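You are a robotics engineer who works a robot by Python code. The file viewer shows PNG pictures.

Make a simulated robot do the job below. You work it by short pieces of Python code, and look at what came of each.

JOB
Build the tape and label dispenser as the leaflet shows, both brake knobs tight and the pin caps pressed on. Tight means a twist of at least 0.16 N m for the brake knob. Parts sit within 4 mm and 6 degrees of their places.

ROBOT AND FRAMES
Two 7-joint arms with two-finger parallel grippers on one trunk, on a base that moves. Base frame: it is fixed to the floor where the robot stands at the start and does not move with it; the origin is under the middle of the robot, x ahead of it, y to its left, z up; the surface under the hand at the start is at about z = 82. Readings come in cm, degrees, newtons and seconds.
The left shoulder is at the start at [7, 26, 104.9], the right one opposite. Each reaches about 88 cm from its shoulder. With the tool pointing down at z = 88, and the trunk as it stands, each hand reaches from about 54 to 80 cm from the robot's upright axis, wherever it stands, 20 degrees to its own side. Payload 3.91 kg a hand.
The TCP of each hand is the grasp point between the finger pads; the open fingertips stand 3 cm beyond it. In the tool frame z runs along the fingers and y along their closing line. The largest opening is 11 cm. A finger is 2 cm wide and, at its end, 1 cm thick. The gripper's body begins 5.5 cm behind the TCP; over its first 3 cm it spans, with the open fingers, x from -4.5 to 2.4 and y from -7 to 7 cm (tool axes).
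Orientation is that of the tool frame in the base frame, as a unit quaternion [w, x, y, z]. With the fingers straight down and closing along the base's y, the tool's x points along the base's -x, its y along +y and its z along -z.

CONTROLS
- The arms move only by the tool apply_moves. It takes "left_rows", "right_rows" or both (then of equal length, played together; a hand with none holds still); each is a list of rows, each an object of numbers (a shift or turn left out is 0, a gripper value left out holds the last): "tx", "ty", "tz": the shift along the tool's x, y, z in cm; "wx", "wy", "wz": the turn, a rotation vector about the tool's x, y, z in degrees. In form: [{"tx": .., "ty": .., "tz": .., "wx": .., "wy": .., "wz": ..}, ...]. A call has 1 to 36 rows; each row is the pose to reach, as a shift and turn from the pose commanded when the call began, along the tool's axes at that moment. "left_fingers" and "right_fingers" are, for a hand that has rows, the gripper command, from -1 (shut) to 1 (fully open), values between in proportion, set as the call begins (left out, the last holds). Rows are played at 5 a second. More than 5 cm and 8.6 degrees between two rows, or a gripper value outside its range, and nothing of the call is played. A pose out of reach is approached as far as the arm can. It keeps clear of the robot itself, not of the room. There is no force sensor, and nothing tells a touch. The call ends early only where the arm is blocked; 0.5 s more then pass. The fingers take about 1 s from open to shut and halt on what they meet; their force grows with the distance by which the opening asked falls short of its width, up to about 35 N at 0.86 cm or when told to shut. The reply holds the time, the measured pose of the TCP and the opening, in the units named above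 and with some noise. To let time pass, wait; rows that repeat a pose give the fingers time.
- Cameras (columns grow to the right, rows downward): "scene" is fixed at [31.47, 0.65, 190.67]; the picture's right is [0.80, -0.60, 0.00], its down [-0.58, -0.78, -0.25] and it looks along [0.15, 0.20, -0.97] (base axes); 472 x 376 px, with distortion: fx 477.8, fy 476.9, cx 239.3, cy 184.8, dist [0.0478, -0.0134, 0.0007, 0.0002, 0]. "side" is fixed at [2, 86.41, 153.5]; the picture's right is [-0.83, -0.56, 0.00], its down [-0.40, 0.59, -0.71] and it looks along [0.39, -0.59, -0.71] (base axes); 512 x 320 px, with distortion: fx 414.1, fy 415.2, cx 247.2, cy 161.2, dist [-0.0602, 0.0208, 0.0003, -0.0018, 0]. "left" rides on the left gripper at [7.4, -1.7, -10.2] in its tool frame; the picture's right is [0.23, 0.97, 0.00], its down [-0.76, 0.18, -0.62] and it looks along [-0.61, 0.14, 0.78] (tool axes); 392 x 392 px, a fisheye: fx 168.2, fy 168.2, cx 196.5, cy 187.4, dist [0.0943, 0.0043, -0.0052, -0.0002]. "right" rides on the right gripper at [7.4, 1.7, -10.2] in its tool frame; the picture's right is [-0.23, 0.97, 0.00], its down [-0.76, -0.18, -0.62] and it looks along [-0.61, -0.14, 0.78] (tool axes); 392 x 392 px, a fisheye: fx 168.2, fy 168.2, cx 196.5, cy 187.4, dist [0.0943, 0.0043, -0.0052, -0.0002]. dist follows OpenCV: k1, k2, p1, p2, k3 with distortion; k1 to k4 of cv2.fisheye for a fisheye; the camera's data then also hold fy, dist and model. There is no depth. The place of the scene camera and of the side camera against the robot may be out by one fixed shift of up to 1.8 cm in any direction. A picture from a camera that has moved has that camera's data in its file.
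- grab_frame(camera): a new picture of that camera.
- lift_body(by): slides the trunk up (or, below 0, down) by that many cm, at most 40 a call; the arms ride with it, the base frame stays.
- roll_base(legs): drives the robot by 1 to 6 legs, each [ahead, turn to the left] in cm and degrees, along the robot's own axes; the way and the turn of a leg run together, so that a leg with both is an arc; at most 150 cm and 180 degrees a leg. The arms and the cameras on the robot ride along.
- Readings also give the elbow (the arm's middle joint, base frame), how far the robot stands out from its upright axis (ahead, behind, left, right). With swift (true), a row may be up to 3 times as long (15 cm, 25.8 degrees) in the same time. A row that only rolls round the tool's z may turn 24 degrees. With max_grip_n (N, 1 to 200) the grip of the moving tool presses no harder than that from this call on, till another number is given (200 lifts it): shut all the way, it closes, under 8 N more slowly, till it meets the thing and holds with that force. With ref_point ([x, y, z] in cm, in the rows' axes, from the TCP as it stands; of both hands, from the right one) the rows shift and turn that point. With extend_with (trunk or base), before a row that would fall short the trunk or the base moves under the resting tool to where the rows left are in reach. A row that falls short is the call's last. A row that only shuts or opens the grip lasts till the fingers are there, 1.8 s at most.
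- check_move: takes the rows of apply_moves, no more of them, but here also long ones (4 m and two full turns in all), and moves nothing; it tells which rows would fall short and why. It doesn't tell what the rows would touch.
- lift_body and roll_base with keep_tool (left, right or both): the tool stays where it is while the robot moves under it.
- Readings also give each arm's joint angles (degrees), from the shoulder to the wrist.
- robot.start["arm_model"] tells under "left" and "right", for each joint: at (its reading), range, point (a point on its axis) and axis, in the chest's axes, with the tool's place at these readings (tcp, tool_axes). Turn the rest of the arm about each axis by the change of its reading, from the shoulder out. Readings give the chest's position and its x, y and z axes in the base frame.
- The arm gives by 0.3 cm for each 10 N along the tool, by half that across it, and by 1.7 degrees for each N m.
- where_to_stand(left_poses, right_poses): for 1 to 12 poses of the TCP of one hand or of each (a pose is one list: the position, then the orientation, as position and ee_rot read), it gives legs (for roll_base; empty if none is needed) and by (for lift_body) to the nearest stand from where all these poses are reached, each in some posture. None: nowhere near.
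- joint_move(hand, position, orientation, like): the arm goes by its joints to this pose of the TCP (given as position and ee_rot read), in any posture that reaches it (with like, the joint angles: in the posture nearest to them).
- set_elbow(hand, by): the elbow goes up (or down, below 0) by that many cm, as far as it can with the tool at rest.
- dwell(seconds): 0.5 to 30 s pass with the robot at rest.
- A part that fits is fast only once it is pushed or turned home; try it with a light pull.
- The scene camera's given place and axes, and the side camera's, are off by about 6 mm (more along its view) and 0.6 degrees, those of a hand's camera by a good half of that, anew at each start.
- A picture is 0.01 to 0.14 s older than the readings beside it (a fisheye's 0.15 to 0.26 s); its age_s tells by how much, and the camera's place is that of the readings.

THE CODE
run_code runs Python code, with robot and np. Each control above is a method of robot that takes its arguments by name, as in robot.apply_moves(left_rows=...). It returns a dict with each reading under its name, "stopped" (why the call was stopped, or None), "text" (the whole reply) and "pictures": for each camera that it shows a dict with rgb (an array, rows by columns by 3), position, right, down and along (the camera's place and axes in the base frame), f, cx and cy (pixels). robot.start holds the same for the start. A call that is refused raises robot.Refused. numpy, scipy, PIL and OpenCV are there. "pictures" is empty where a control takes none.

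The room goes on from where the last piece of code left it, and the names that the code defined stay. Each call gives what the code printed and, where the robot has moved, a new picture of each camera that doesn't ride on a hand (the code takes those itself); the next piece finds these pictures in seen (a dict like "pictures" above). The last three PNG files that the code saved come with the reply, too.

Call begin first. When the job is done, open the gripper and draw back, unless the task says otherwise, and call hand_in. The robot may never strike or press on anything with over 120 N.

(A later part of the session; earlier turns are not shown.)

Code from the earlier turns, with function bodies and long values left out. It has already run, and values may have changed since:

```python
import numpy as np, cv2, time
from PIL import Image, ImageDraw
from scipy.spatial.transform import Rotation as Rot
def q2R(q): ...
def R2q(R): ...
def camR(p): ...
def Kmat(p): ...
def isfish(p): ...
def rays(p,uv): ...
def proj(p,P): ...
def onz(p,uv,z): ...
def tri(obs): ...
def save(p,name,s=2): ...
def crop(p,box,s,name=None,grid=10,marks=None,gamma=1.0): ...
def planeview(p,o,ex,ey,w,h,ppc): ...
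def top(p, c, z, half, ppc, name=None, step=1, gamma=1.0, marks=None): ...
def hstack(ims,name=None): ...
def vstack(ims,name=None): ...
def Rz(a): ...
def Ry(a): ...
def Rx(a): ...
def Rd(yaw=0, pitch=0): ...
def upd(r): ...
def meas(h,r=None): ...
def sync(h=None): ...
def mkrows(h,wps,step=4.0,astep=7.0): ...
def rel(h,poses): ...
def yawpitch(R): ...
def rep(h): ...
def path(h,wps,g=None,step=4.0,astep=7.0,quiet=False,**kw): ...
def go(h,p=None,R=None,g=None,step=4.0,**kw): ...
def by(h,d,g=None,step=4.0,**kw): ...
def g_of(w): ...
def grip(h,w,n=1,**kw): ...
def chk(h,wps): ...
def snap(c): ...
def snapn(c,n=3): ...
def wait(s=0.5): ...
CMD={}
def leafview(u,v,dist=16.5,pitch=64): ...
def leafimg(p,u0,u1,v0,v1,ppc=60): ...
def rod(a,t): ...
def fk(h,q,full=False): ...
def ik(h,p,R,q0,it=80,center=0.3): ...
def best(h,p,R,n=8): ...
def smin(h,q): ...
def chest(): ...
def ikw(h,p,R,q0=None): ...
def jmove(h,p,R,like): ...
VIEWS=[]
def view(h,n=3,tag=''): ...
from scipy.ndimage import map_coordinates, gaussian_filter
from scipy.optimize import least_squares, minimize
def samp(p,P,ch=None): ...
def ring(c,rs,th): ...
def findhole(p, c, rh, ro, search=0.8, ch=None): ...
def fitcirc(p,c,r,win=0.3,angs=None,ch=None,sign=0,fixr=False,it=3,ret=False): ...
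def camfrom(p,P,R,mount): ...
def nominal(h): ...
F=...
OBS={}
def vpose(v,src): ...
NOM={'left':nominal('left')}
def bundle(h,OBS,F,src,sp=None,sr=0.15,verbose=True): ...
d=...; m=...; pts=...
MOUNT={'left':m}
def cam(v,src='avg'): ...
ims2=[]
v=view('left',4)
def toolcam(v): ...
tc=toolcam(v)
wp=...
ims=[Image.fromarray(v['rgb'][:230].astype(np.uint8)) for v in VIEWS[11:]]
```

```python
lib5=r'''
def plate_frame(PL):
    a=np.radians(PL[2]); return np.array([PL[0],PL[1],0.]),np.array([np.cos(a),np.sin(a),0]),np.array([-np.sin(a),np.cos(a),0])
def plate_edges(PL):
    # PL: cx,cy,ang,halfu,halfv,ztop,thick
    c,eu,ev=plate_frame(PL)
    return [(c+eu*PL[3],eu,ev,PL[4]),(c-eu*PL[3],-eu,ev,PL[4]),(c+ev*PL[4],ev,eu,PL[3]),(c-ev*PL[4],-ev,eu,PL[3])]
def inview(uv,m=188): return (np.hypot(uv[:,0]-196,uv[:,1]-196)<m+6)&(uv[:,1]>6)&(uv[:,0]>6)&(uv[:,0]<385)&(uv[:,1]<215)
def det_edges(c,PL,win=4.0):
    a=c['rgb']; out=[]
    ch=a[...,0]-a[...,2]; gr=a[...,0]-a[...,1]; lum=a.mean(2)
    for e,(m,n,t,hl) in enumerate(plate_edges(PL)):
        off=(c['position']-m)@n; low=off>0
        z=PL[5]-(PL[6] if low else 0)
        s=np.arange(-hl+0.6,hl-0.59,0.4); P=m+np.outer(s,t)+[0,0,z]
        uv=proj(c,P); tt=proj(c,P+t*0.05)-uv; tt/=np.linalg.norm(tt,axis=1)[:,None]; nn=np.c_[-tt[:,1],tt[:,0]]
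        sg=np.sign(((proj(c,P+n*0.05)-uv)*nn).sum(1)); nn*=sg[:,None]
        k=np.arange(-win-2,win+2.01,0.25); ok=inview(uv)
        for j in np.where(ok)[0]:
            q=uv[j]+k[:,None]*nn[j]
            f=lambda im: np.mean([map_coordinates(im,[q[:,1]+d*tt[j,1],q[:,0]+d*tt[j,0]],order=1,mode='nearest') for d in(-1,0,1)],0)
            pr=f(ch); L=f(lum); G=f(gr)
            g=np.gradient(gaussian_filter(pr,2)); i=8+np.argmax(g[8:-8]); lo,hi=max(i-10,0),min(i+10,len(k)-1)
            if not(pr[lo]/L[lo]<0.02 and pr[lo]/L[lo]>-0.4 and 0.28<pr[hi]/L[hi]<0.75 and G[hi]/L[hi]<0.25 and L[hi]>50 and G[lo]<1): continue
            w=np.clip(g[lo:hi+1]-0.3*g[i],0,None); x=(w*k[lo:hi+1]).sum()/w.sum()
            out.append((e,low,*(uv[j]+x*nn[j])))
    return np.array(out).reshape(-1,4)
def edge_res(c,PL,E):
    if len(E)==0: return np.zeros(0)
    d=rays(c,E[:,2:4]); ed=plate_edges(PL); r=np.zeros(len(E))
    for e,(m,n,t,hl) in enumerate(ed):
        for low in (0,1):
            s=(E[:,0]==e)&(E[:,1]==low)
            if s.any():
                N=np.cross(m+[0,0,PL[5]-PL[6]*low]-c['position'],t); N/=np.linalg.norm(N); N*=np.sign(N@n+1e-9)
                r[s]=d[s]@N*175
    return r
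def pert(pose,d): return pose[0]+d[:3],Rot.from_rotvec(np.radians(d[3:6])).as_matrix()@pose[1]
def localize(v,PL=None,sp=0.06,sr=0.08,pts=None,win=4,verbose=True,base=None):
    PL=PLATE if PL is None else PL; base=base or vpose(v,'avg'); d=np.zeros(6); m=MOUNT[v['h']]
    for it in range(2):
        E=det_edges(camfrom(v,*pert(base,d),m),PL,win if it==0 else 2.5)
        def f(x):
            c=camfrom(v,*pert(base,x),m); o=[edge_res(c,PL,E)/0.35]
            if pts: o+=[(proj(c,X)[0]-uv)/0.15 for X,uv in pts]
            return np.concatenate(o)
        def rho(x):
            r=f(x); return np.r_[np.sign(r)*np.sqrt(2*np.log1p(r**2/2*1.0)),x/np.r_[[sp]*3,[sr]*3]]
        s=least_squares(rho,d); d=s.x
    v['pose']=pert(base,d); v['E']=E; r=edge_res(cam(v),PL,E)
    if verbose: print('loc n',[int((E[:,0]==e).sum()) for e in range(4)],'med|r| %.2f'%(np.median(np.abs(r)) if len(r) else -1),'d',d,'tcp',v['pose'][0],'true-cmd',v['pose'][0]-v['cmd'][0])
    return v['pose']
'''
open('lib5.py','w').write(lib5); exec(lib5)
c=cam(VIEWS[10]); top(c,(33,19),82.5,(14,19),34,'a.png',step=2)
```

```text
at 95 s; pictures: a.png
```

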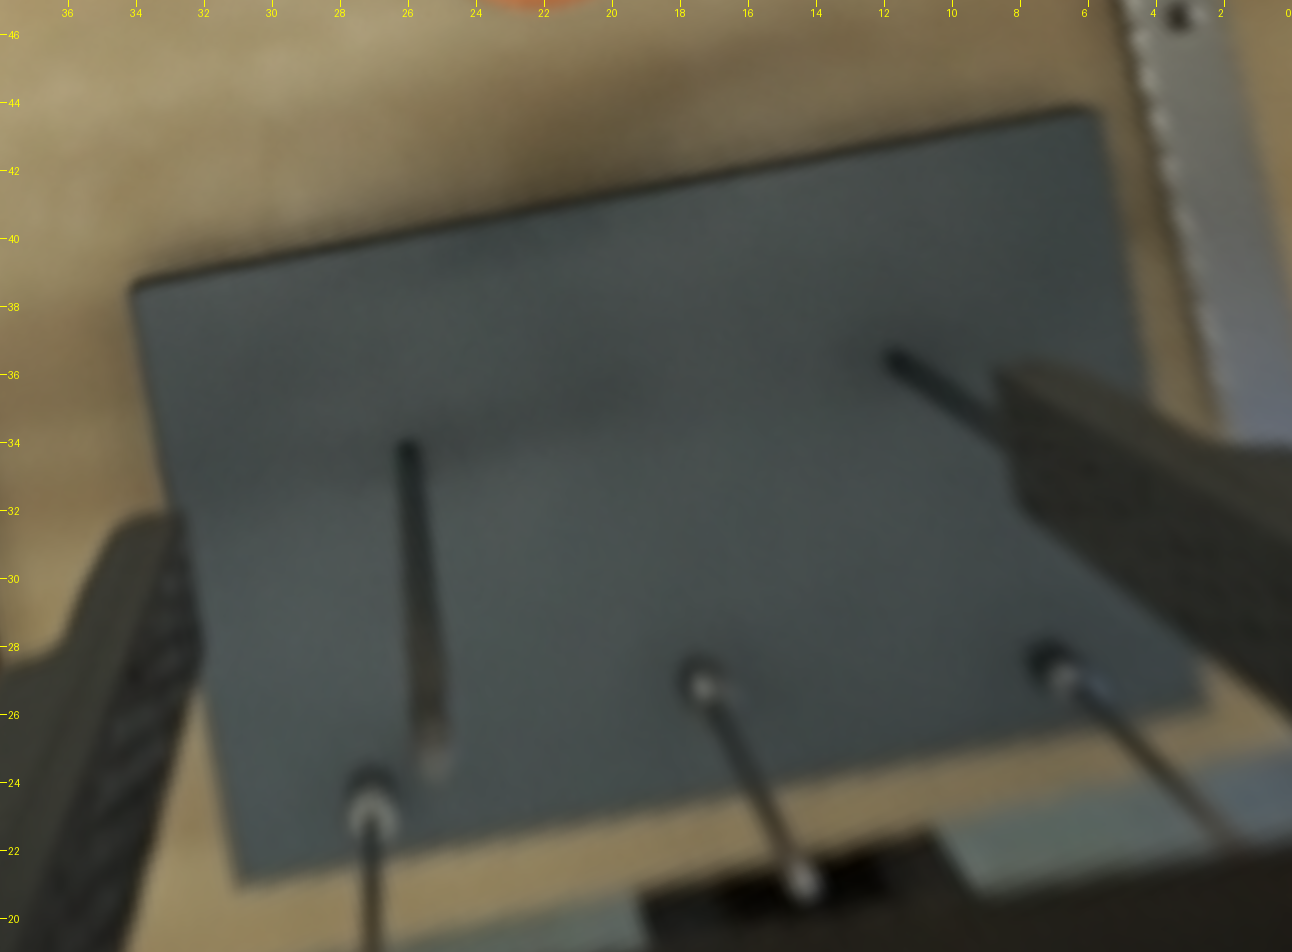

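```python
cs=np.array([[38.5,34.15],[43.7,5.7],[26.1,2.5],[20.9,31.0]])
PLATE=np.r_[cs.mean(0),10.3,8.95,14.45,82.5,0.7]
for i,v in enumerate(VIEWS):
    if i>=5: print(i,end=' '); localize(v,win=5)
SP={'sL':np.array([33.9,26.05,94.8]),'sR':np.array([36.5,11.75,94.8])}
def tipsheet(key,X,idxs,name=None,half=1.0):
    ims=[]
    for i in idxs:
        c=cam(VIEWS[i]); uv=proj(c,X)
        if not inview(uv)[0]: continue
        im=top(c,X[:2],X[2],half,int(70/half),step=0,gamma=0.6,marks=[(X[0],X[1],0)])
        a=np.array(im).astype(float); a=(a-a.min())/(a.max()-a.min())*255; im=Image.fromarray(a.astype(np.uint8))
        ImageDraw.Draw(im).text((2,2),'%s %d'%(key,i),fill=(255,255,0)); ims.append(im)
    return vstack([hstack(ims[i:i+10]) for i in range(0,len(ims),10)],name)
vstack([tipsheet(k,X,range(5,23)) for k,X in SP.items()],'a.png')
```

```text
5 loc n [55, 20, 42, 0] med|r| 0.06 d [-0.01 -0.02 -0.11  0.01 -0.04 -0.03] tcp [ 36.12  33.92 102.99] true-cmd [ 0.12 -0.08 -0.01]
6 loc n [70, 70, 42, 25] med|r| 0.04 d [-0.06 -0.13 -0.14  0.07  0.01 -0.04] tcp [ 35.99  25.85 101.89] true-cmd [-0.01 -0.15 -0.11]
7 loc n [70, 49, 42, 38] med|r| 0.05 d [-0.07 -0.05 -0.25  0.02 -0.   -0.04] tcp [ 36.    19.91 101.7 ] true-cmd [-0.   -0.09 -0.3 ]
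8 loc n [70, 64, 42, 38] med|r| 0.07 d [-0.09 -0.02 -0.23 -0.   -0.01 -0.08] tcp [ 32.88  17.95 101.78] true-cmd [-0.12 -0.05 -0.22]
9 loc n [70, 45, 15, 42] med|r| 0.06 d [-0.06  0.01 -0.23 -0.02  0.02 -0.02] tcp [ 38.01  12.99 101.82] true-cmd [ 0.01 -0.01 -0.18]
10 loc n [70, 70, 27, 21] med|r| 0.05 d [-0.08 -0.04 -0.2  -0.03  0.   -0.11] tcp [ 39.88  23.92 101.68] true-cmd [-0.12 -0.08 -0.32]
11 loc n [49, 46, 42, 0] med|r| 0.06 d [-0.02 -0.11 -0.19  0.03 -0.   -0.02] tcp [34.09 26.08 93.41] true-cmd [-0.11 -0.12 -0.09]
12 loc n [68, 48, 42, 0] med|r| 0.06 d [-0.07 -0.08 -0.23  0.01  0.02 -0.  ] tcp [ 34.42  26.06 100.79] true-cmd [ 0.02  0.06 -0.21]
13 loc n [46, 70, 42, 39] med|r| 0.05 d [-0.03 -0.13 -0.25  0.09  0.02 -0.01] tcp [34.35 25.94 97.66] true-cmd [-0.05 -0.06 -0.34]
14 loc n [70, 44, 42, 21] med|r| 0.07 d [-0.14 -0.05 -0.29  0.03 -0.01 -0.08] tcp [34.27 25.9  97.74] true-cmd [-0.13 -0.1  -0.26]
15 loc n [43, 37, 42, 0] med|r| 0.07 d [ 0.01 -0.23 -0.27 -0.13 -0.02  0.02] tcp [ 33.98  23.74 100.8 ] true-cmd [-0.02 -0.26 -0.2 ]
16 loc n [66, 64, 12, 38] med|r| 0.11 d [-0.01  0.11 -0.28 -0.01 -0.13  0.06] tcp [ 33.    24.13 100.71] true-cmd [ 0.    0.13 -0.29]
17 loc n [62, 46, 0, 35] med|r| 0.05 d [-0.11 -0.01 -0.25 -0.02  0.01  0.04] tcp [ 36.74  11.67 100.74] true-cmd [-0.06 -0.03 -0.26]
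18 loc n [55, 41, 0, 28] med|r| 0.05 d [-0.12 -0.02 -0.28 -0.04 -0.02  0.02] tcp [36.78 11.7  93.68] true-cmd [-0.02  0.   -0.32]
19 loc n [66, 44, 15, 39] med|r| 0.04 d [-0.08  0.01 -0.26 -0.05  0.02 -0.02] tcp [36.68 11.68 98.77] true-cmd [-0.12 -0.02 -0.23]
20 loc n [63, 58, 28, 42] med|r| 0.08 d [-0.15 -0.02 -0.21  0.02 -0.06 -0.12] tcp [36.61 11.56 98.66] true-cmd [-0.19 -0.14 -0.34]
21 loc n [63, 66, 37, 28] med|r| 0.06 d [-0.1  -0.03 -0.17 -0.    0.04 -0.1 ] tcp [ 29.9   16.17 100.98] true-cmd [-0.1   0.17 -0.02]
22 loc n [70, 51, 41, 38] med|r| 0.05 d [-0.14 -0.07 -0.29  0.05  0.06 -0.09] tcp [ 29.86  23.97 100.68] true-cmd [-0.14 -0.03 -0.32]
at 95 s; pictures: a.png
```

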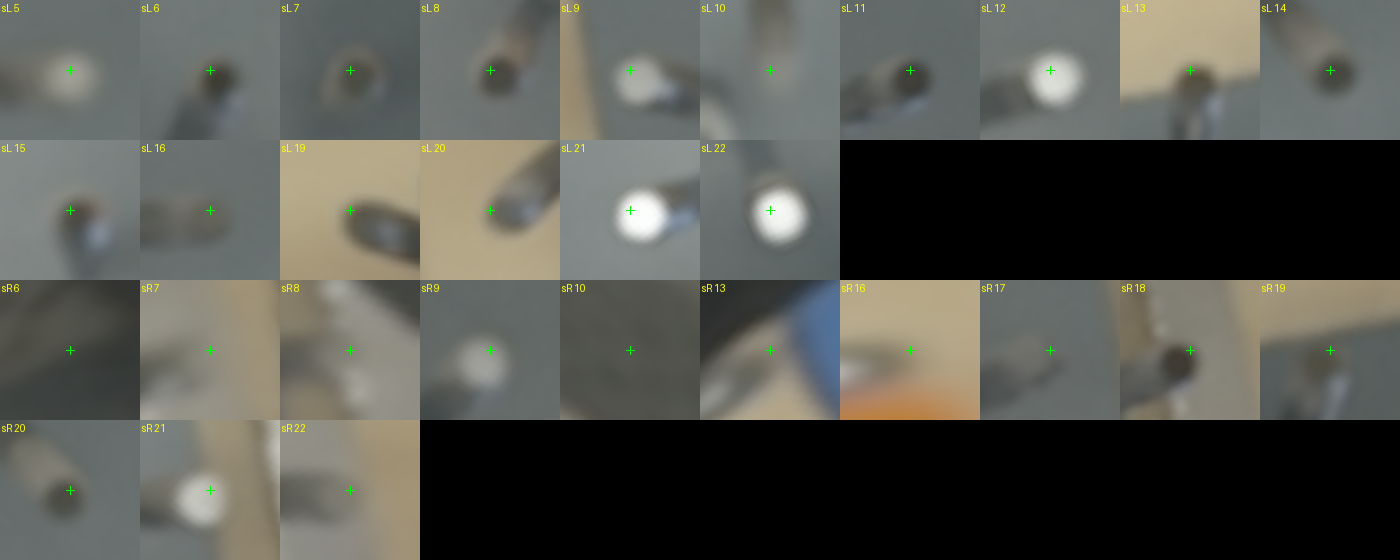

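```python
neg=-np.ones(3)/3
F2={k:(pts[k],)+F[k][1:] for k in F}
F2['sL']=(np.array([33.82,25.95,94.8]),.29,.48); F2['sR']=(np.array([36.35,11.87,94.8]),.29,.48)
sel={'sL':{5:1,6:0,7:0,8:0,9:1,11:0,12:1,14:0,21:1,22:1},'sR':{9:1,18:0,20:0,21:1}}
for k in sel:
    for i,b in sel[k].items():
        c=cam(VIEWS[i]); x,sc=findhole(c,F2[k][0],.29,.45,0.25,ch=neg if b else None); OBS[k,i]=proj(c,x)[0]; print(k,i,x,round(sc,2))
for k in F:
    for i in range(11,23):
        c=cam(VIEWS[i]); uv=proj(c,F2[k][0])
        if not inview(uv,178)[0]: continue
        x,sc=findhole(c,*F2[k],0.5)
        if sc>0.95: OBS[k,i]=proj(c,x)[0]
for i in range(5): localize(VIEWS[i],pts=[(F2[k][0],uv) for (k,j),uv in OBS.items() if j==i])
from scipy.sparse import lil_matrix
def bundle2(h,vs,OBS,F,PL0,fixplate=False,fixpts=(),sp=0.06,sr=0.08,shift=False):
    O={k:u for k,u in OBS.items() if k[1] in vs}
    keys=sorted({k for k,i in O}); base={i:vpose(VIEWS[i],'avg') for i in vs}
    n=13+3*len(keys)+4
    x0=np.r_[np.zeros(6),PL0,np.concatenate([F[k][0] for k in keys]),np.zeros(4),np.zeros(6*len(vs))]
    idx={i:[keys.index(k) for k,j in O if j==i] for i in vs}; uvs={i:np.array([uv for (k,j),uv in O.items() if j==i]).reshape(-1,2) for i in vs}
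    def mount(x): return NOM[h][0]+x[:3], Rot.from_rotvec(np.radians(x[3:6])).as_matrix()@NOM[h][1]
    rob=lambda r: np.sign(r)*np.sqrt(4*np.log1p(r**2/4))
    def pose(x,a,i):
        P,R=base[i]; s=x[n-4:n]; Q=Rz(s[3]); c0=np.array([33,18,90.]); return pert((c0+Q@(P-c0)+s[:3],Q@R),x[n+6*a:n+6*a+6])
    def one(x,a,i):
        X=x[13:n-4].reshape(-1,3); c=camfrom(VIEWS[i],*pose(x,a,i),mount(x)); o=[]
        if len(idx[i]): o.append(rob(((proj(c,X[idx[i]])-uvs[i])/0.13).ravel()))
        o.append(rob(edge_res(c,x[6:13],VIEWS[i]['E'][::2])/0.25)); o.append(x[n+6*a:n+6*a+6]/np.r_[[sp]*3,[sr]*3])
        return np.concatenate(o)
    wp=np.r_[[1e-4 if fixplate else 5]*7,np.concatenate([[1e-4 if k in fixpts else 5]*3 for k in keys]),[1 if shift else 1e-4]*4]
    def f(x): return np.concatenate([one(x,a,i) for a,i in enumerate(vs)]+[x[:3]/0.4,x[3:6]/0.5,(x[6:n]-x0[6:n])/wp])
    lens=[len(one(x0,a,i)) for a,i in enumerate(vs)]; offs=np.r_[0,np.cumsum(lens)]
    x=x0.copy()
    for it in range(8):
        r=f(x); J=np.zeros((len(r),len(x)))
        for j in range(n):
            y=x.copy(); y[j]+=1e-4; J[:,j]=(f(y)-r)/1e-4
        for j in range(6):
            y=x.copy(); y[n+j::6]+=1e-4; dr=(f(y)-r)/1e-4
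            for a in range(len(vs)): J[offs[a]:offs[a+1],n+6*a+j]=dr[offs[a]:offs[a+1]]
        H=J.T@J; dx=-np.linalg.solve(H,J.T@r); al=1.0
        while (f(x+al*dx)**2).sum()>(r**2).sum() and al>0.01: al/=2
        x=x+al*dx
        if np.abs(al*dx).max()<2e-3: break
    sd=np.sqrt(np.diag(np.linalg.inv(H))); print('it',it,'mount',x[:6],'+-',sd[:6]); print('plate',x[6:13],'+-',sd[6:13],'shift',x[n-4:n])
    d=x[n:].reshape(-1,6); print('pose rms',np.sqrt((d**2).mean(0)))
    P={k:x[13+3*j:16+3*j] for j,k in enumerate(keys)}
    for a,i in enumerate(vs): VIEWS[i]['pose']=pose(x,a,i)
    for k in keys:
        e=[np.linalg.norm(proj(camfrom(VIEWS[i],*VIEWS[i]['pose'],mount(x)),P[k])[0]-uv) for (kk,i),uv in O.items() if kk==k]; print(k,P[k],'n',len(e),'res med %.2f max %.2f'%(np.median(e),max(e)))
    return mount(x),x[6:13],P,d,x[n-4:n]
t0=time.time(); MOUNT['left'],PLATE,MAP,d,_=bundle2('left',list(range(23)),OBS,F2,PLATE); print(time.time()-t0)
for i,v in enumerate(VIEWS): print(i,d[i],*[(s,(v['pose'][0]-vpose(v,s)[0]).round(2).tolist()) for s in('cmd','meas','cam')])
```

```text
sL 5 [33.79 26.03 94.8 ] 0.99
sL 6 [33.71 25.93 94.8 ] 0.87
sL 7 [33.75 25.96 94.8 ] 0.84
sL 8 [33.77 25.89 94.8 ] 0.95
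sL 9 [33.74 25.92 94.8 ] 0.96
sL 11 [33.74 26.02 94.8 ] 0.92
sL 12 [33.77 25.97 94.8 ] 0.99
sL 14 [33.81 25.98 94.8 ] 0.97
sL 21 [33.81 25.88 94.8 ] 0.98
sL 22 [33.83 25.91 94.8 ] 0.99
sR 9 [36.29 11.85 94.8 ] 0.98
sR 18 [36.29 11.94 94.8 ] 0.88
sR 20 [36.32 11.83 94.8 ] 0.95
sR 21 [36.37 11.86 94.8 ] 0.97
loc n [0, 60, 34, 11] med|r| 0.06 d [-0.02  0.03 -0.13  0.18 -0.03  0.04] tcp [ 35.8   48.19 101.88] true-cmd [-0.2   0.19 -0.12]
loc n [9, 4, 19, 0] med|r| 0.10 d [-0.01 -0.09 -0.04  0.13 -0.01  0.02] tcp [38.01 45.9  96.  ] true-cmd [ 0.01 -0.1  -0.  ]
loc n [45, 4, 3, 0] med|r| 0.11 d [ 0.02  0.03 -0.01  0.13 -0.02 -0.12] tcp [34.12 48.07 96.02] true-cmd [0.12 0.07 0.02]
loc n [17, 0, 21, 0] med|r| 0.19 d [-0.01 -0.04 -0.03  0.07 -0.01 -0.18] tcp [35.99 47.96 95.99] true-cmd [-0.01 -0.04 -0.01]
loc n [6, 6, 42, 0] med|r| 0.13 d [-0.03 -0.05 -0.13  0.15 -0.06 -0.12] tcp [31.85 43.93 99.9 ] true-cmd [-0.15 -0.07 -0.1 ]
it 6 mount [-0.14 -0.14 -0.5  -0.27 -0.58 -0.47] +- [0.02 0.02 0.1  0.03 0.03 0.06]
plate [32.38 18.36 10.38  8.96 14.47 83.2   0.66] +- [0.02 0.02 0.06 0.01 0.02 0.11 0.04] shift [ 0.  0.  0. -0.]
pose rms [0.03 0.04 0.04 0.04 0.04 0.05]
cork1 [32.01 47.58 83.58] n 10 res med 0.07 max 0.27
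cork2 [38.27 52.74 83.57] n 10 res med 0.10 max 0.23
os [50.15 22.04 83.68] n 11 res med 0.08 max 0.20
rg [42.74 49.91 87.58] n 8 res med 0.07 max 0.13
rw1 [41.63 55.09 87.58] n 4 res med 0.06 max 0.14
rw2 [43.87 44.74 87.58] n 9 res med 0.08 max 0.35
sL [33.83 25.95 95.4 ] n 10 res med 0.07 max 0.25
sR [36.4  11.83 95.42] n 4 res med 0.11 max 0.17
sp1 [24.35 48.31 84.76] n 8 res med 0.19 max 0.32
sp2 [25.59 44.31 84.77] n 9 res med 0.19 max 0.75
ww1 [32.28 52.37 83.56] n 8 res med 0.06 max 0.14
ww2 [39.35 45.2  83.59] n 10 res med 0.05 max 0.44
9.250977039337158
0 [ 0.    0.08 -0.06 -0.02  0.02  0.05] ('cmd', [-0.18, 0.24, -0.05]) ('meas', [0.01, -0.01, -0.04]) ('cam', [0.17, -0.0, -0.11])
1 [ 0.02 -0.03  0.02 -0.05  0.01  0.08] ('cmd', [0.04, -0.04, 0.07]) ('meas', [-0.02, 0.01, 0.07]) ('cam', [0.08, -0.13, -0.08])
2 [ 0.03  0.07  0.04 -0.03 -0.02  0.01] ('cmd', [0.12, 0.11, 0.07]) ('meas', [-0.0, 0.13, 0.11]) ('cam', [0.03, 0.05, 0.03])
3 [ 0.01 -0.07 -0.01  0.02 -0.03 -0.02] ('cmd', [0.01, -0.07, 0.01]) ('meas', [-0.01, -0.12, 0.0]) ('cam', [-0.02, -0.08, 0.02])
4 [ 0.03 -0.01 -0.05  0.02 -0.06 -0.03] ('cmd', [-0.1, -0.04, -0.02]) ('meas', [0.04, -0.0, 0.01]) ('cam', [0.03, -0.06, -0.07])
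5 [ 0.02  0.01  0.07  0.03 -0.06  0.03] ('cmd', [0.15, -0.05, 0.17]) ('meas', [-0.08, 0.13, 0.08]) ('cam', [0.01, -0.05, -0.03])
6 [-0.01 -0.05  0.1  -0.02  0.02 -0.03] ('cmd', [0.04, -0.07, 0.13]) ('meas', [-0.07, -0.08, 0.12]) ('cam', [0.07, 0.02, 0.09])
7 [ 0.   -0.   -0.    0.03 -0.   -0.  ] ('cmd', [0.07, -0.04, -0.05]) ('meas', [-0.02, 0.06, 0.1]) ('cam', [-0.01, -0.03, -0.09])
8 [ 0.02  0.06  0.01 -0.05  0.02 -0.06] ('cmd', [-0.01, 0.03, 0.02]) ('meas', [-0.11, 0.11, 0.01]) ('cam', [0.15, 0.03, 0.0])
9 [-0.    0.04 -0.01 -0.01 -0.    0.01] ('cmd', [0.07, 0.01, 0.04]) ('meas', [0.02, 0.1, 0.04]) ('cam', [-0.03, 0.03, -0.03])
10 [ 0.02  0.03  0.04 -0.03  0.01 -0.07] ('cmd', [-0.02, -0.01, -0.08]) ('meas', [-0.01, 0.09, 0.02]) ('cam', [0.01, -0.06, 0.05])
11 [ 0.03 -0.03  0.05  0.02 -0.03  0.01] ('cmd', [-0.06, -0.04, 0.15]) ('meas', [0.09, -0.03, -0.0]) ('cam', [0.05, -0.07, -0.06])
12 [-0.03 -0.   -0.   -0.   -0.03  0.05] ('cmd', [0.06, 0.14, 0.02]) ('meas', [-0.17, 0.02, 0.04]) ('cam', [0.06, -0.03, -0.03])
13 [ 0.01 -0.07 -0.02  0.01  0.02 -0.03] ('cmd', [-0.0, -0.0, -0.11]) ('meas', [-0.05, -0.08, 0.02]) ('cam', [0.07, -0.14, 0.04])
14 [-0.03 -0.   -0.05  0.08  0.04 -0.02] ('cmd', [-0.02, -0.04, -0.01]) ('meas', [-0.07, 0.01, -0.04]) ('cam', [-0.02, 0.0, -0.06])
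15 [ 0.03 -0.02  0.    0.01 -0.    0.12] ('cmd', [-0.0, -0.05, 0.08]) ('meas', [0.01, -0.02, -0.08]) ('cam', [0.05, 0.07, -0.03])
16 [ 0.04 -0.01 -0.03 -0.11 -0.12  0.07] ('cmd', [0.05, 0.02, -0.04]) ('meas', [0.02, -0.03, -0.03]) ('cam', [0.12, 0.02, -0.05])
17 [-0.03  0.01 -0.04  0.01  0.01  0.06] ('cmd', [0.02, -0.01, -0.04]) ('meas', [-0.13, -0.01, -0.04]) ('cam', [0.04, 0.04, -0.07])
18 [-0.03 -0.01 -0.05  0.06 -0.    0.05] ('cmd', [0.06, 0.01, -0.09]) ('meas', [-0.05, -0.01, -0.02]) ('cam', [-0.07, 0.02, -0.06])
19 [-0.03  0.03 -0.04 -0.03 -0.02  0.02] ('cmd', [-0.07, -0.0, -0.0]) ('meas', [-0.03, -0.09, -0.07]) ('cam', [0.07, 0.13, -0.06])
20 [ 0.    0.01  0.01  0.06  0.05 -0.09] ('cmd', [-0.04, -0.11, -0.11]) ('meas', [-0.04, 0.03, 0.12]) ('cam', [0.08, 0.02, 0.06])
21 [-0.03  0.01  0.06  0.02 -0.06 -0.08] ('cmd', [-0.03, 0.22, 0.21]) ('meas', [-0.05, 0.01, 0.06]) ('cam', [0.04, -0.1, -0.01])
22 [-0.07 -0.03 -0.05  0.08 -0.02 -0.03] ('cmd', [-0.08, 0.02, -0.08]) ('meas', [-0.13, -0.05, -0.05]) ('cam', [-0.08, -0.08, -0.0])
at 95 s; pictures: none, as the robot has not moved
```

```python
HOLE={k:F2[k][1:] for k in F2 if k not in('sL','sR','sp1','sp2')}
def loc(v,skip=(),verbose=True,**kw):
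    v.pop('pose',None); c=cam(v); P=[]
    for k,(rh,ro) in HOLE.items():
        if k in skip: continue
        uv=proj(c,MAP[k])
        if not inview(uv,176)[0]: continue
        x,sc=findhole(c,MAP[k],rh,ro,0.4)
        if sc>0.95: P.append((MAP[k],proj(c,x)[0]))
    v['npts']=len(P)
    if verbose: print('pts',len(P),end=' ')
    return localize(v,pts=P,verbose=verbose,**kw)
def look(h,n=3,**kw):
    v=view(h,n); loc(v,**kw); return v
def servo(h,target,R=None,tol=0.02,maxit=4,xy=False,**kw):
    # bring the visually located TCP to target
    for k in range(maxit):
        v=look(h,verbose=False,**kw); e=np.array(target,float)-v['pose'][0]
        if xy: e[2]=0
        print('  servo err',e,'n',v['npts'],len(v['E']))
        if np.abs(e).max()<tol or k==maxit-1: return v
        by(h,e,quiet=True)
YW=-79.6; RW=Rd(YW)
c1=MAP['cork1']
path('left',[([32,40,102],RW),([c1[0],c1[1],100],RW),([c1[0],c1[1],89],RW)],g=g_of(5.0))
v=look('left'); c=cam(v)
print(fitcirc(c,c1,1.8), fitcirc(c,c1,0.43,0.2))
crop(c,(60,0,340,230),4,'a.png',gamma=0.7); top(c,(32,48),83.3,(12,9),40,'b.png',step=1,gamma=0.7)
```

```text
left t=99 pos [31.63 47.89 89.29] err [-0.38  0.31  0.29] ypr [-79.7   -0.1   -0.23] gap 5.01 J [96, 46, -125, 102, -60, -2, 50] stop None
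pts 3 loc n [0, 0, 0, 0] med|r| -1.00 d [-0.04  0.07  0.03  0.01 -0.01  0.01] tcp [31.67 47.91 89.28] true-cmd [-0.34  0.33  0.28]
(array([32.  , 47.61, 83.58]), np.float64(1.8862319549167066), 0.00901088814603912) (array([32.  , 47.61, 83.58]), np.float64(0.43503077639280013), 0.005560031209690064)
at 100 s; pictures: scene, side, a.png, b.png
```

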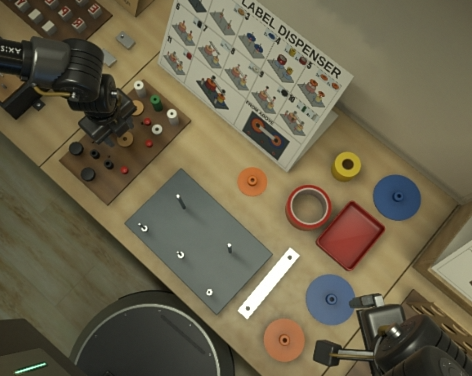

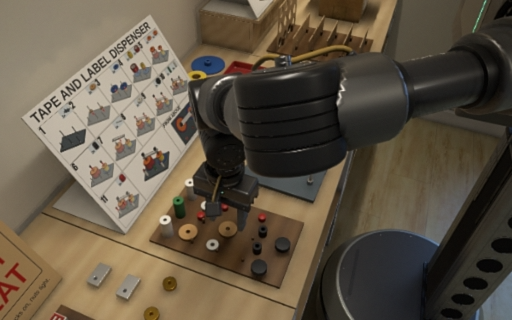

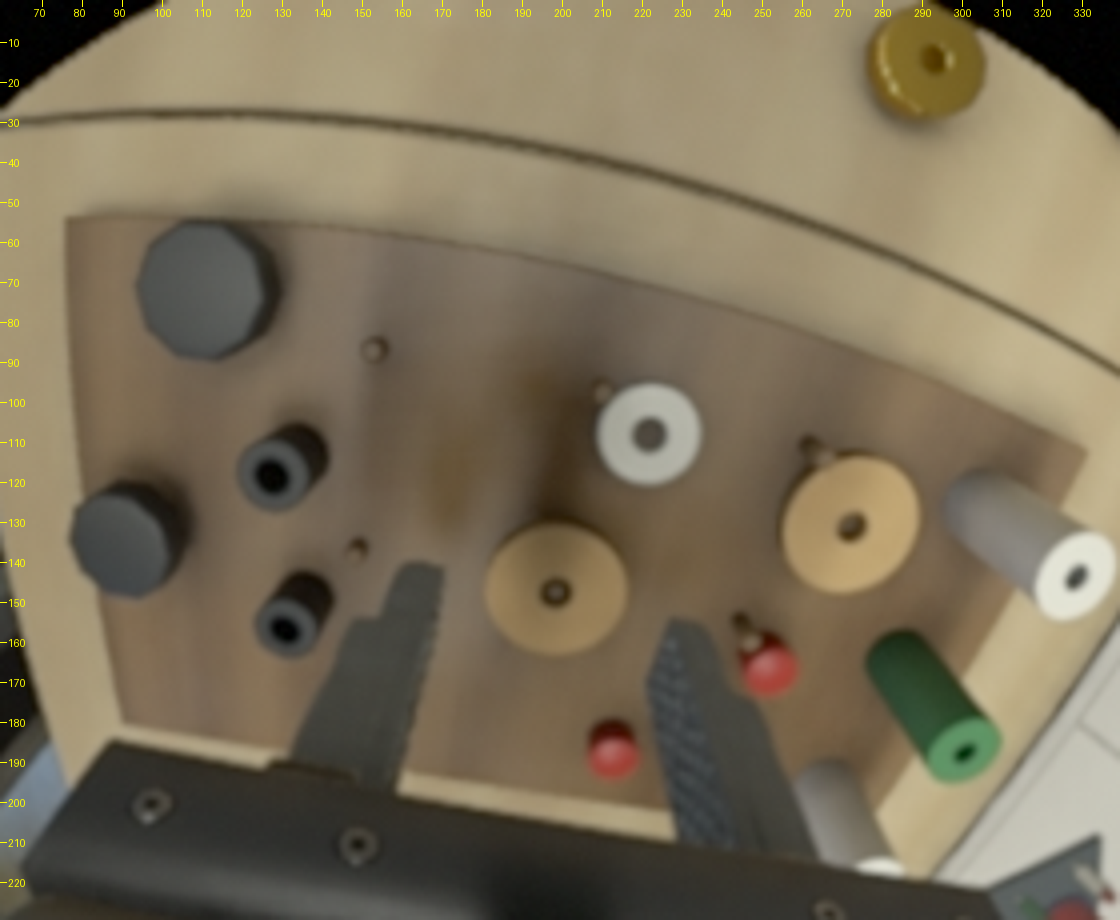

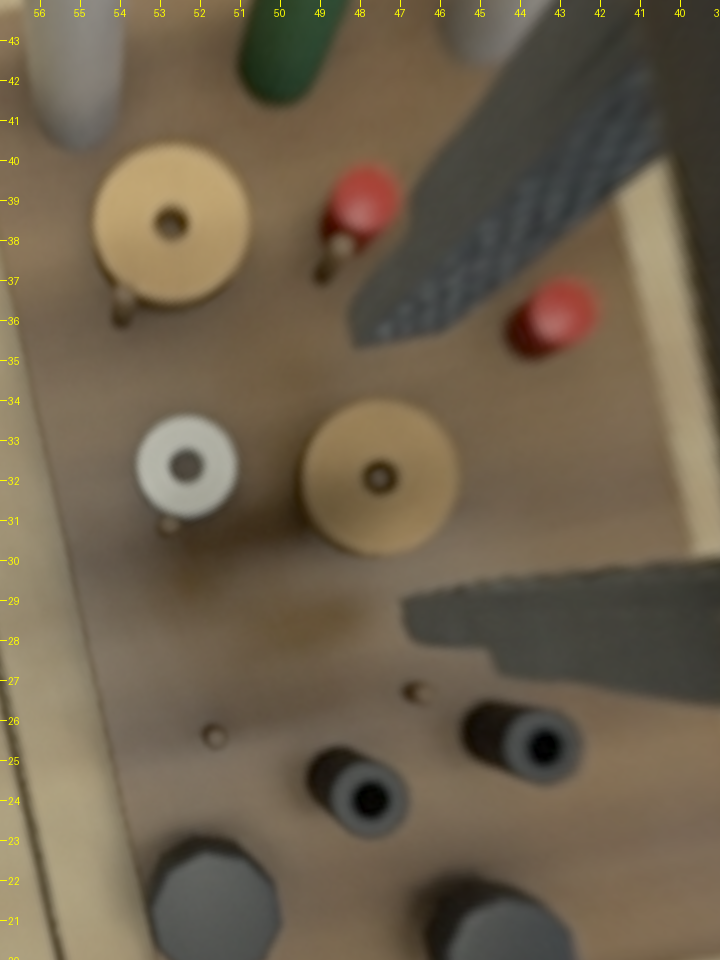

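```python
v=servo('left',[c1[0],c1[1],87.3],maxit=5)
print(CMD['left'][0],v['pose'][0],v['meas'][0])
for k in range(4):
    by('left',[0,0,-0.2],quiet=True); v=look('left',verbose=False); print('cmd',CMD['left'][0],'vis',v['pose'][0],'meas',v['meas'][0],'cam',vpose(v,'cam')[0],'fk',vpose(v,'fk')[0],v['npts'])
crop(cam(v),(120,70,300,220),6,'a.png',gamma=0.7)
```

```text
servo err [ 0.33 -0.3  -2.  ] n 3 0
  servo err [-0.04  0.09  0.05] n 3 0
  servo err [-0.06  0.07  0.18] n 3 0
  servo err [-0.09  0.04 -0.03] n 3 0
  servo err [-0.1   0.04  0.09] n 3 0
[32.15 47.47 87.2 ] [32.11 47.55 87.21] [32.09 47.64 87.19]
cmd [32.15 47.47 87.  ] vis [32.13 47.55 87.08] meas [32.13 47.56 87.06] cam [32.06 47.59 87.08] fk [32.1  47.51 87.05] 3
cmd [32.15 47.47 86.8 ] vis [32.11 47.49 86.82] meas [32.08 47.45 86.9 ] cam [32.06 47.53 86.91] fk [32.13 47.53 86.83] 3
cmd [32.15 47.47 86.6 ] vis [32.09 47.43 86.66] meas [32.25 47.45 86.78] cam [32.07 47.39 86.72] fk [31.99 47.47 86.61] 3
cmd [32.15 47.47 86.4 ] vis [32.11 47.44 86.44] meas [32.08 47.5  86.37] cam [32.06 47.53 86.55] fk [32.01 47.49 86.39] 3
at 110 s; pictures: scene, side, a.png
```

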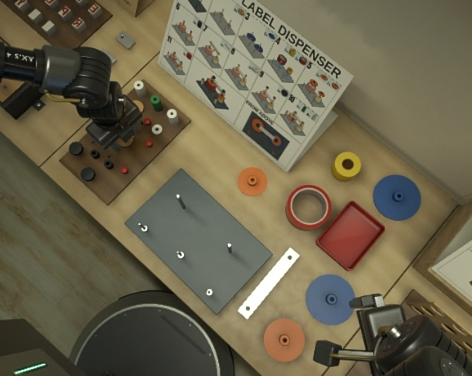

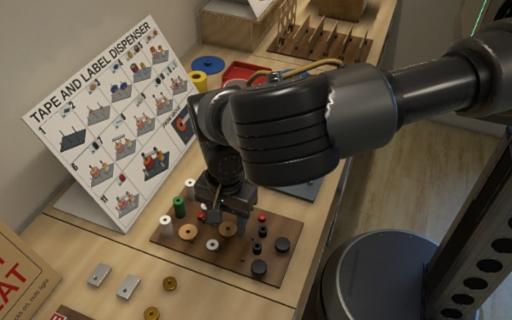

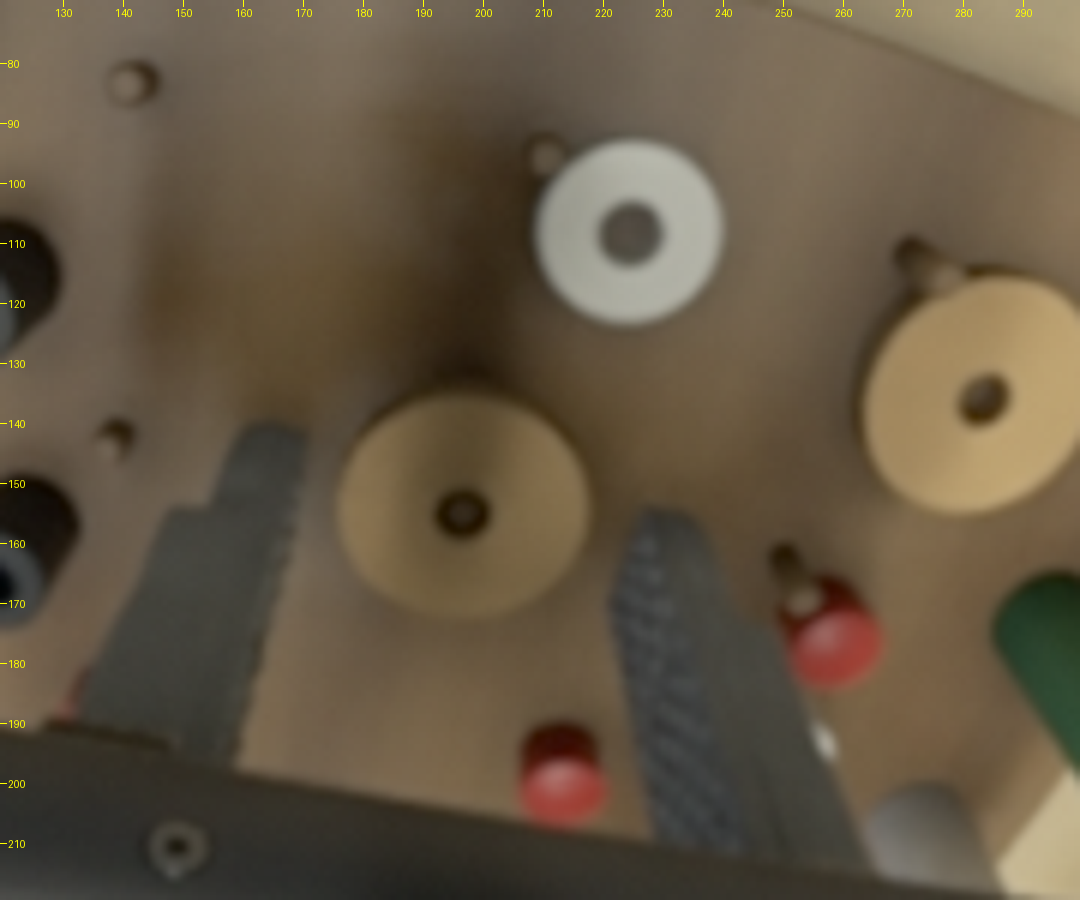

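```python
for k in range(8):
    by('left',[0,0,-0.15],quiet=True); v=look('left',verbose=False); print('cmd',CMD['left'][0],'vis',v['pose'][0],'meas',v['meas'][0],'cam',vpose(v,'cam')[0],'fk',vpose(v,'fk')[0],v['npts'],v['chest'][0])
    if v['pose'][0][2]-CMD['left'][0][2]>0.22: break
crop(cam(v),(120,70,300,220),6,'a.png',gamma=0.7)
```

```text
cmd [32.15 47.47 86.25] vis [32.13 47.45 86.29] meas [32.11 47.37 86.22] cam [32.05 47.48 86.36] fk [32.08 47.46 86.24] 3 [ -6.07   0.01 126.77]
cmd [32.15 47.47 86.1 ] vis [32.14 47.45 86.16] meas [32.2  47.45 86.04] cam [32.03 47.51 86.25] fk [32.15 47.46 86.16] 3 [ -6.07   0.01 126.77]
cmd [32.15 47.47 85.95] vis [32.1  47.38 86.01] meas [32.03 47.36 85.9 ] cam [32.02 47.46 86.01] fk [32.02 47.43 85.94] 3 [ -6.07   0.01 126.77]
cmd [32.15 47.47 85.8 ] vis [32.13 47.41 85.85] meas [32.1  47.5  85.91] cam [31.98 47.42 85.84] fk [32.1  47.44 85.79] 3 [ -6.07   0.01 126.77]
cmd [32.15 47.47 85.65] vis [32.14 47.43 85.79] meas [32.15 47.55 85.8 ] cam [31.97 47.49 85.81] fk [32.1  47.46 85.74] 3 [ -6.1   -0.01 126.77]
cmd [32.15 47.47 85.5 ] vis [32.14 47.43 85.79] meas [32.16 47.55 85.8 ] cam [31.97 47.49 85.8 ] fk [32.06 47.42 85.93] 3 [ -6.25  -0.17 126.94]
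at 116 s; pictures: scene, side, a.png
```

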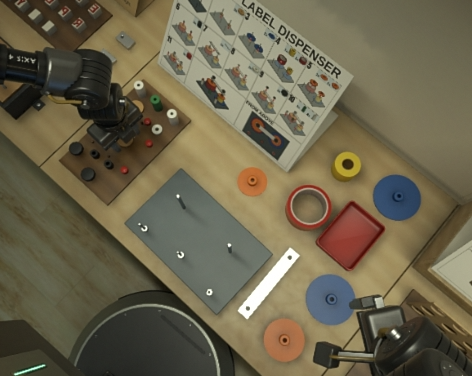

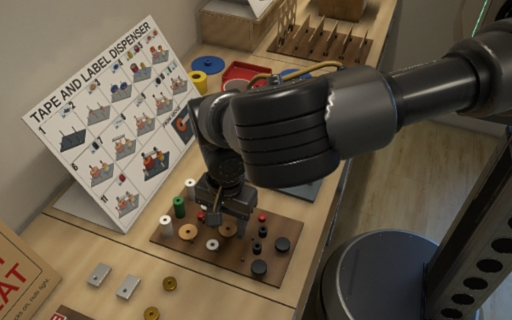

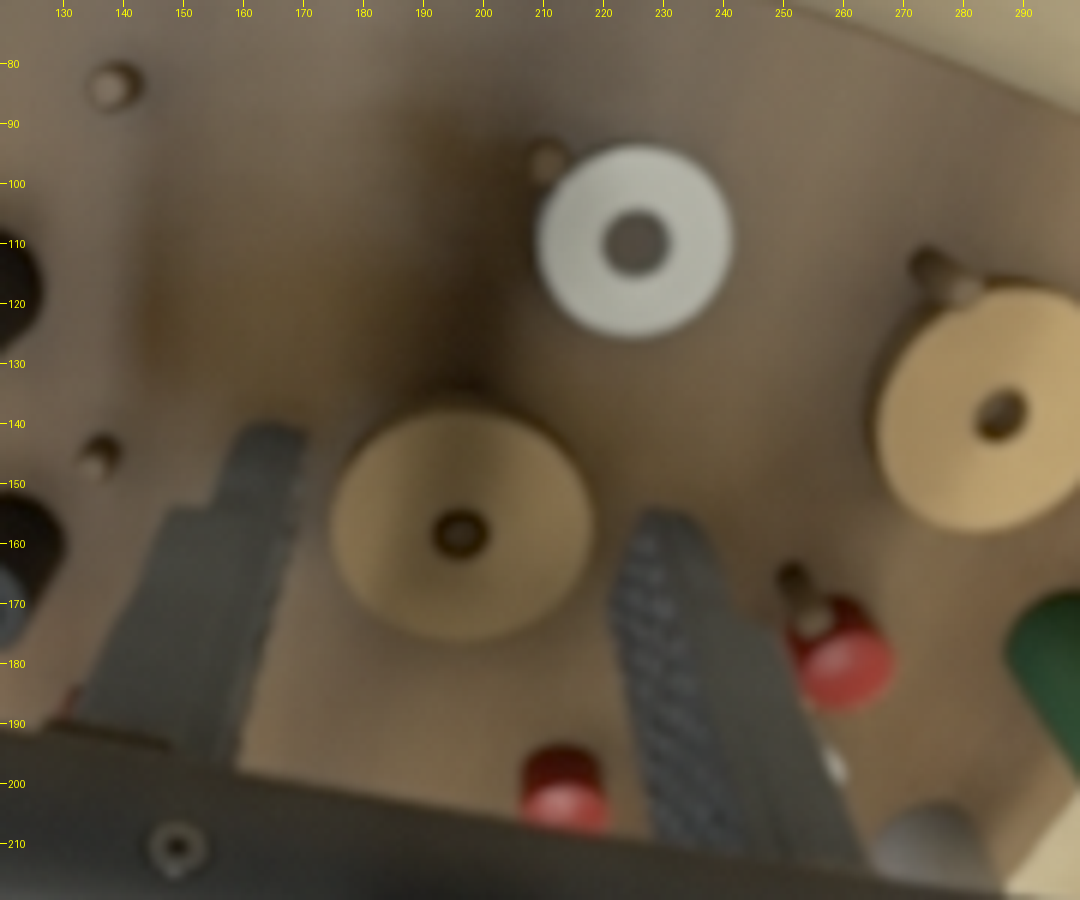

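```python
ZT=85.79
go('left',[32.03,47.6,86.1],quiet=True); go('left',[32.03,47.6,85.88],quiet=True); v=look('left')
grip('left',0,max_grip_n=12); v=look('left',skip=('cork1',)); vg=v
def inhand(v,z,r,rh=None,c0=None,**kw):
    # circle centre in the tool frame, on the plane tool-z = z
    tc=toolcam(v); c0=[0,0] if c0 is None else c0
    c,rr,e=fitcirc(tc,[c0[0],c0[1],z],r,**kw); return c,rr,e
zt=v['pose'][0][2]-83.58; print('zt',zt,inhand(v,zt,1.88),findhole(toolcam(v),[0,0,zt],.43,1.2,0.4))
del HOLE['cork1']
by('left',[0,0,1.5],step=0.5); v=look('left'); print(inhand(v,zt,1.88),findhole(toolcam(v),[0,0,zt],.43,1.2,0.4))
hstack([crop(vg,(140,100,260,210),6,gamma=0.7),crop(v,(140,100,260,210),6,gamma=0.7)],'a.png')
```

```text
pts 3 loc n [0, 0, 0, 0] med|r| -1.00 d [ 0.    0.04 -0.    0.   -0.   -0.  ] tcp [32.04 47.59 85.86] true-cmd [ 0.01 -0.01 -0.02]
left t=120 pos [31.98 47.77 85.96] err [-0.05  0.17  0.08] ypr [-79.61   0.06  -0.25] gap 3.72 J [90, 44, -122, 98, -58, -4, 48] stop None
pts 3 loc n [0, 0, 0, 0] med|r| -1.00 d [ 0.06 -0.04 -0.03 -0.01  0.   -0.01] tcp [32.09 47.62 85.9 ] true-cmd [0.06 0.02 0.02]
zt 2.317642661662731 (array([-0.02,  0.  ,  2.32]), np.float64(1.9101336964848217), 0.010722078250298028) (array([-0.04, -0.02,  2.32]), 0.8996162414550781)
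left t=121 pos [32.06 47.47 87.34] err [ 0.03 -0.13 -0.04] ypr [-79.61   0.07  -0.09] gap 3.72 J [92, 45, -122, 99, -60, -3, 49] stop None
pts 3 loc n [0, 0, 0, 0] med|r| -1.00 d [ 0.05  0.01  0.01  0.   -0.01 -0.01] tcp [32.11 47.53 87.37] true-cmd [ 0.08 -0.07 -0.01]
(array([-0.  ,  0.01,  2.32]), np.float64(1.9010923066485892), 0.011779968190841705) (array([-0.06, -0.03,  2.32]), 0.8394488096237183)
at 121 s; pictures: scene, side, a.png
```

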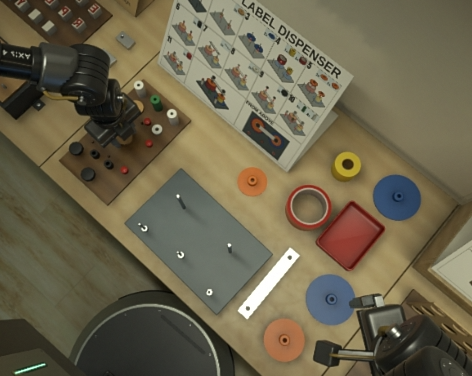

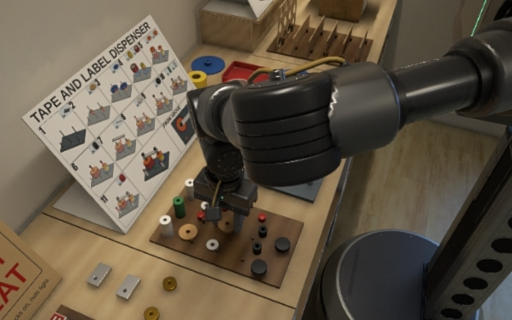

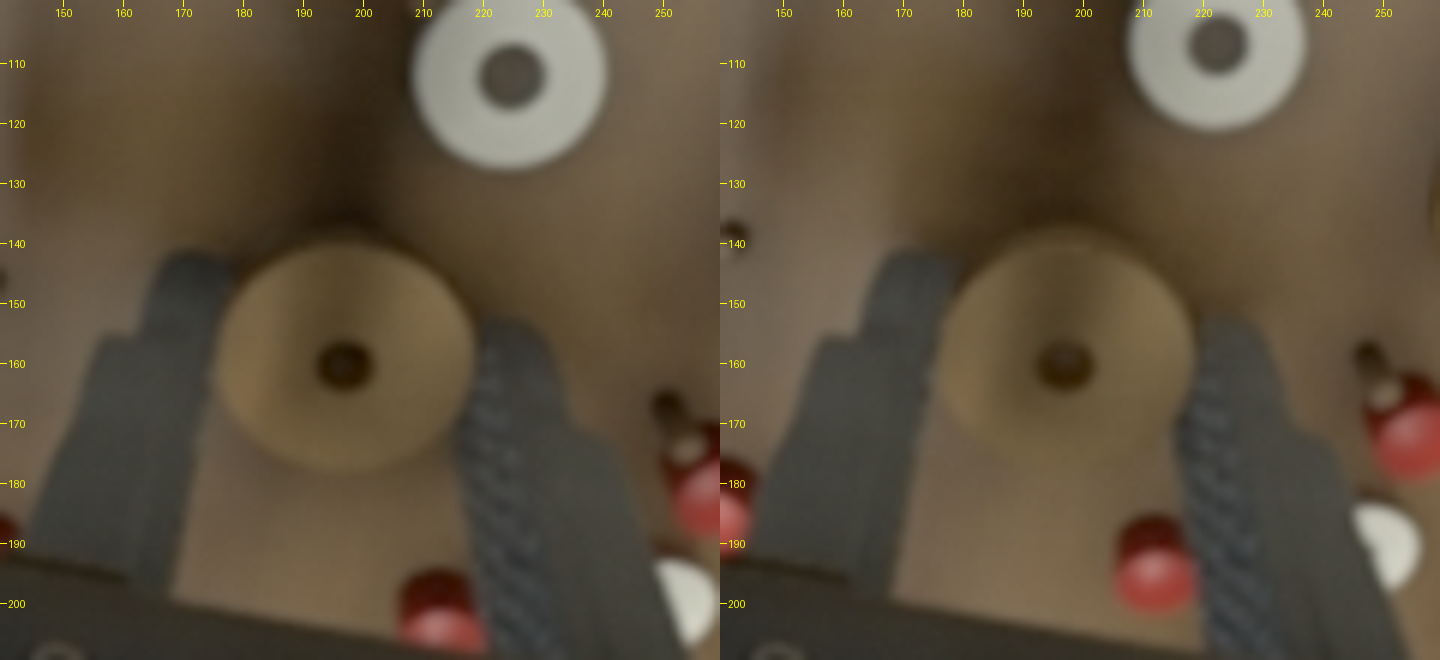

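```python
sL=MAP['sL'].copy(); sR=MAP['sR'].copy()
path('left',[([32.03,47.6,101],None),([sL[0],sL[1],101],None),([sL[0],sL[1],99.3],None,0.6)])
def align(h,off,target,tol=0.035,maxit=6,gain=1.0,n=3,z=True,**kw):
    # off: point of the held part in the tool frame; target: where it should be in the map
    for k in range(maxit):
        v=look(h,n,verbose=False,**kw); P,R=v['pose']; e=np.array(target,float)-(P+R@np.array(off,float))
        print('  align err',e,'n',v['npts'],len(v['E']),'cmd',CMD[h][0])
        if (np.linalg.norm(e[:2])<tol and abs(e[2])<0.15) or k==maxit-1: return v,e
        d=e*gain
        if abs(e[2])<0.1 or not z: d[2]=0
        by(h,d,quiet=True)
v,e=align('left',[-0.01,0,3.12],sL+[0,0,0.4])
print(inhand(v,zt,1.88))
c=cam(v); crop(c,(120,70,290,220),7,'a.png',gamma=0.7,marks=proj(c,[[sL[0],sL[1],z] for z in np.arange(83.2,95.5,1.0)]))
```

```text
left t=125 pos [33.9  25.86 99.35] err [ 0.07 -0.09  0.05] ypr [-79.61   0.06  -0.25] gap 3.72 J [103, 21, -112, 116, -69, 4, 89] stop None
  align err [-0.06  0.06 -0.41] n 1 152 cmd [33.83 25.95 99.3 ]
  align err [-0.07 -0.13 -0.06] n 1 149 cmd [33.77 26.02 98.89]
  align err [ 0.04  0.04 -0.05] n 1 148 cmd [33.71 25.89 98.89]
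  align err [ 0.03  0.04 -0.04] n 1 149 cmd [33.74 25.92 98.89]
  align err [-0.04 -0.05 -0.02] n 1 148 cmd [33.77 25.96 98.89]
  align err [ 0.    0.03 -0.01] n 1 149 cmd [33.73 25.91 98.89]
(array([-0.06,  0.03,  2.32]), np.float64(1.8911345761162524), 0.011466246388854295)
at 130 s; pictures: scene, side, a.png
```

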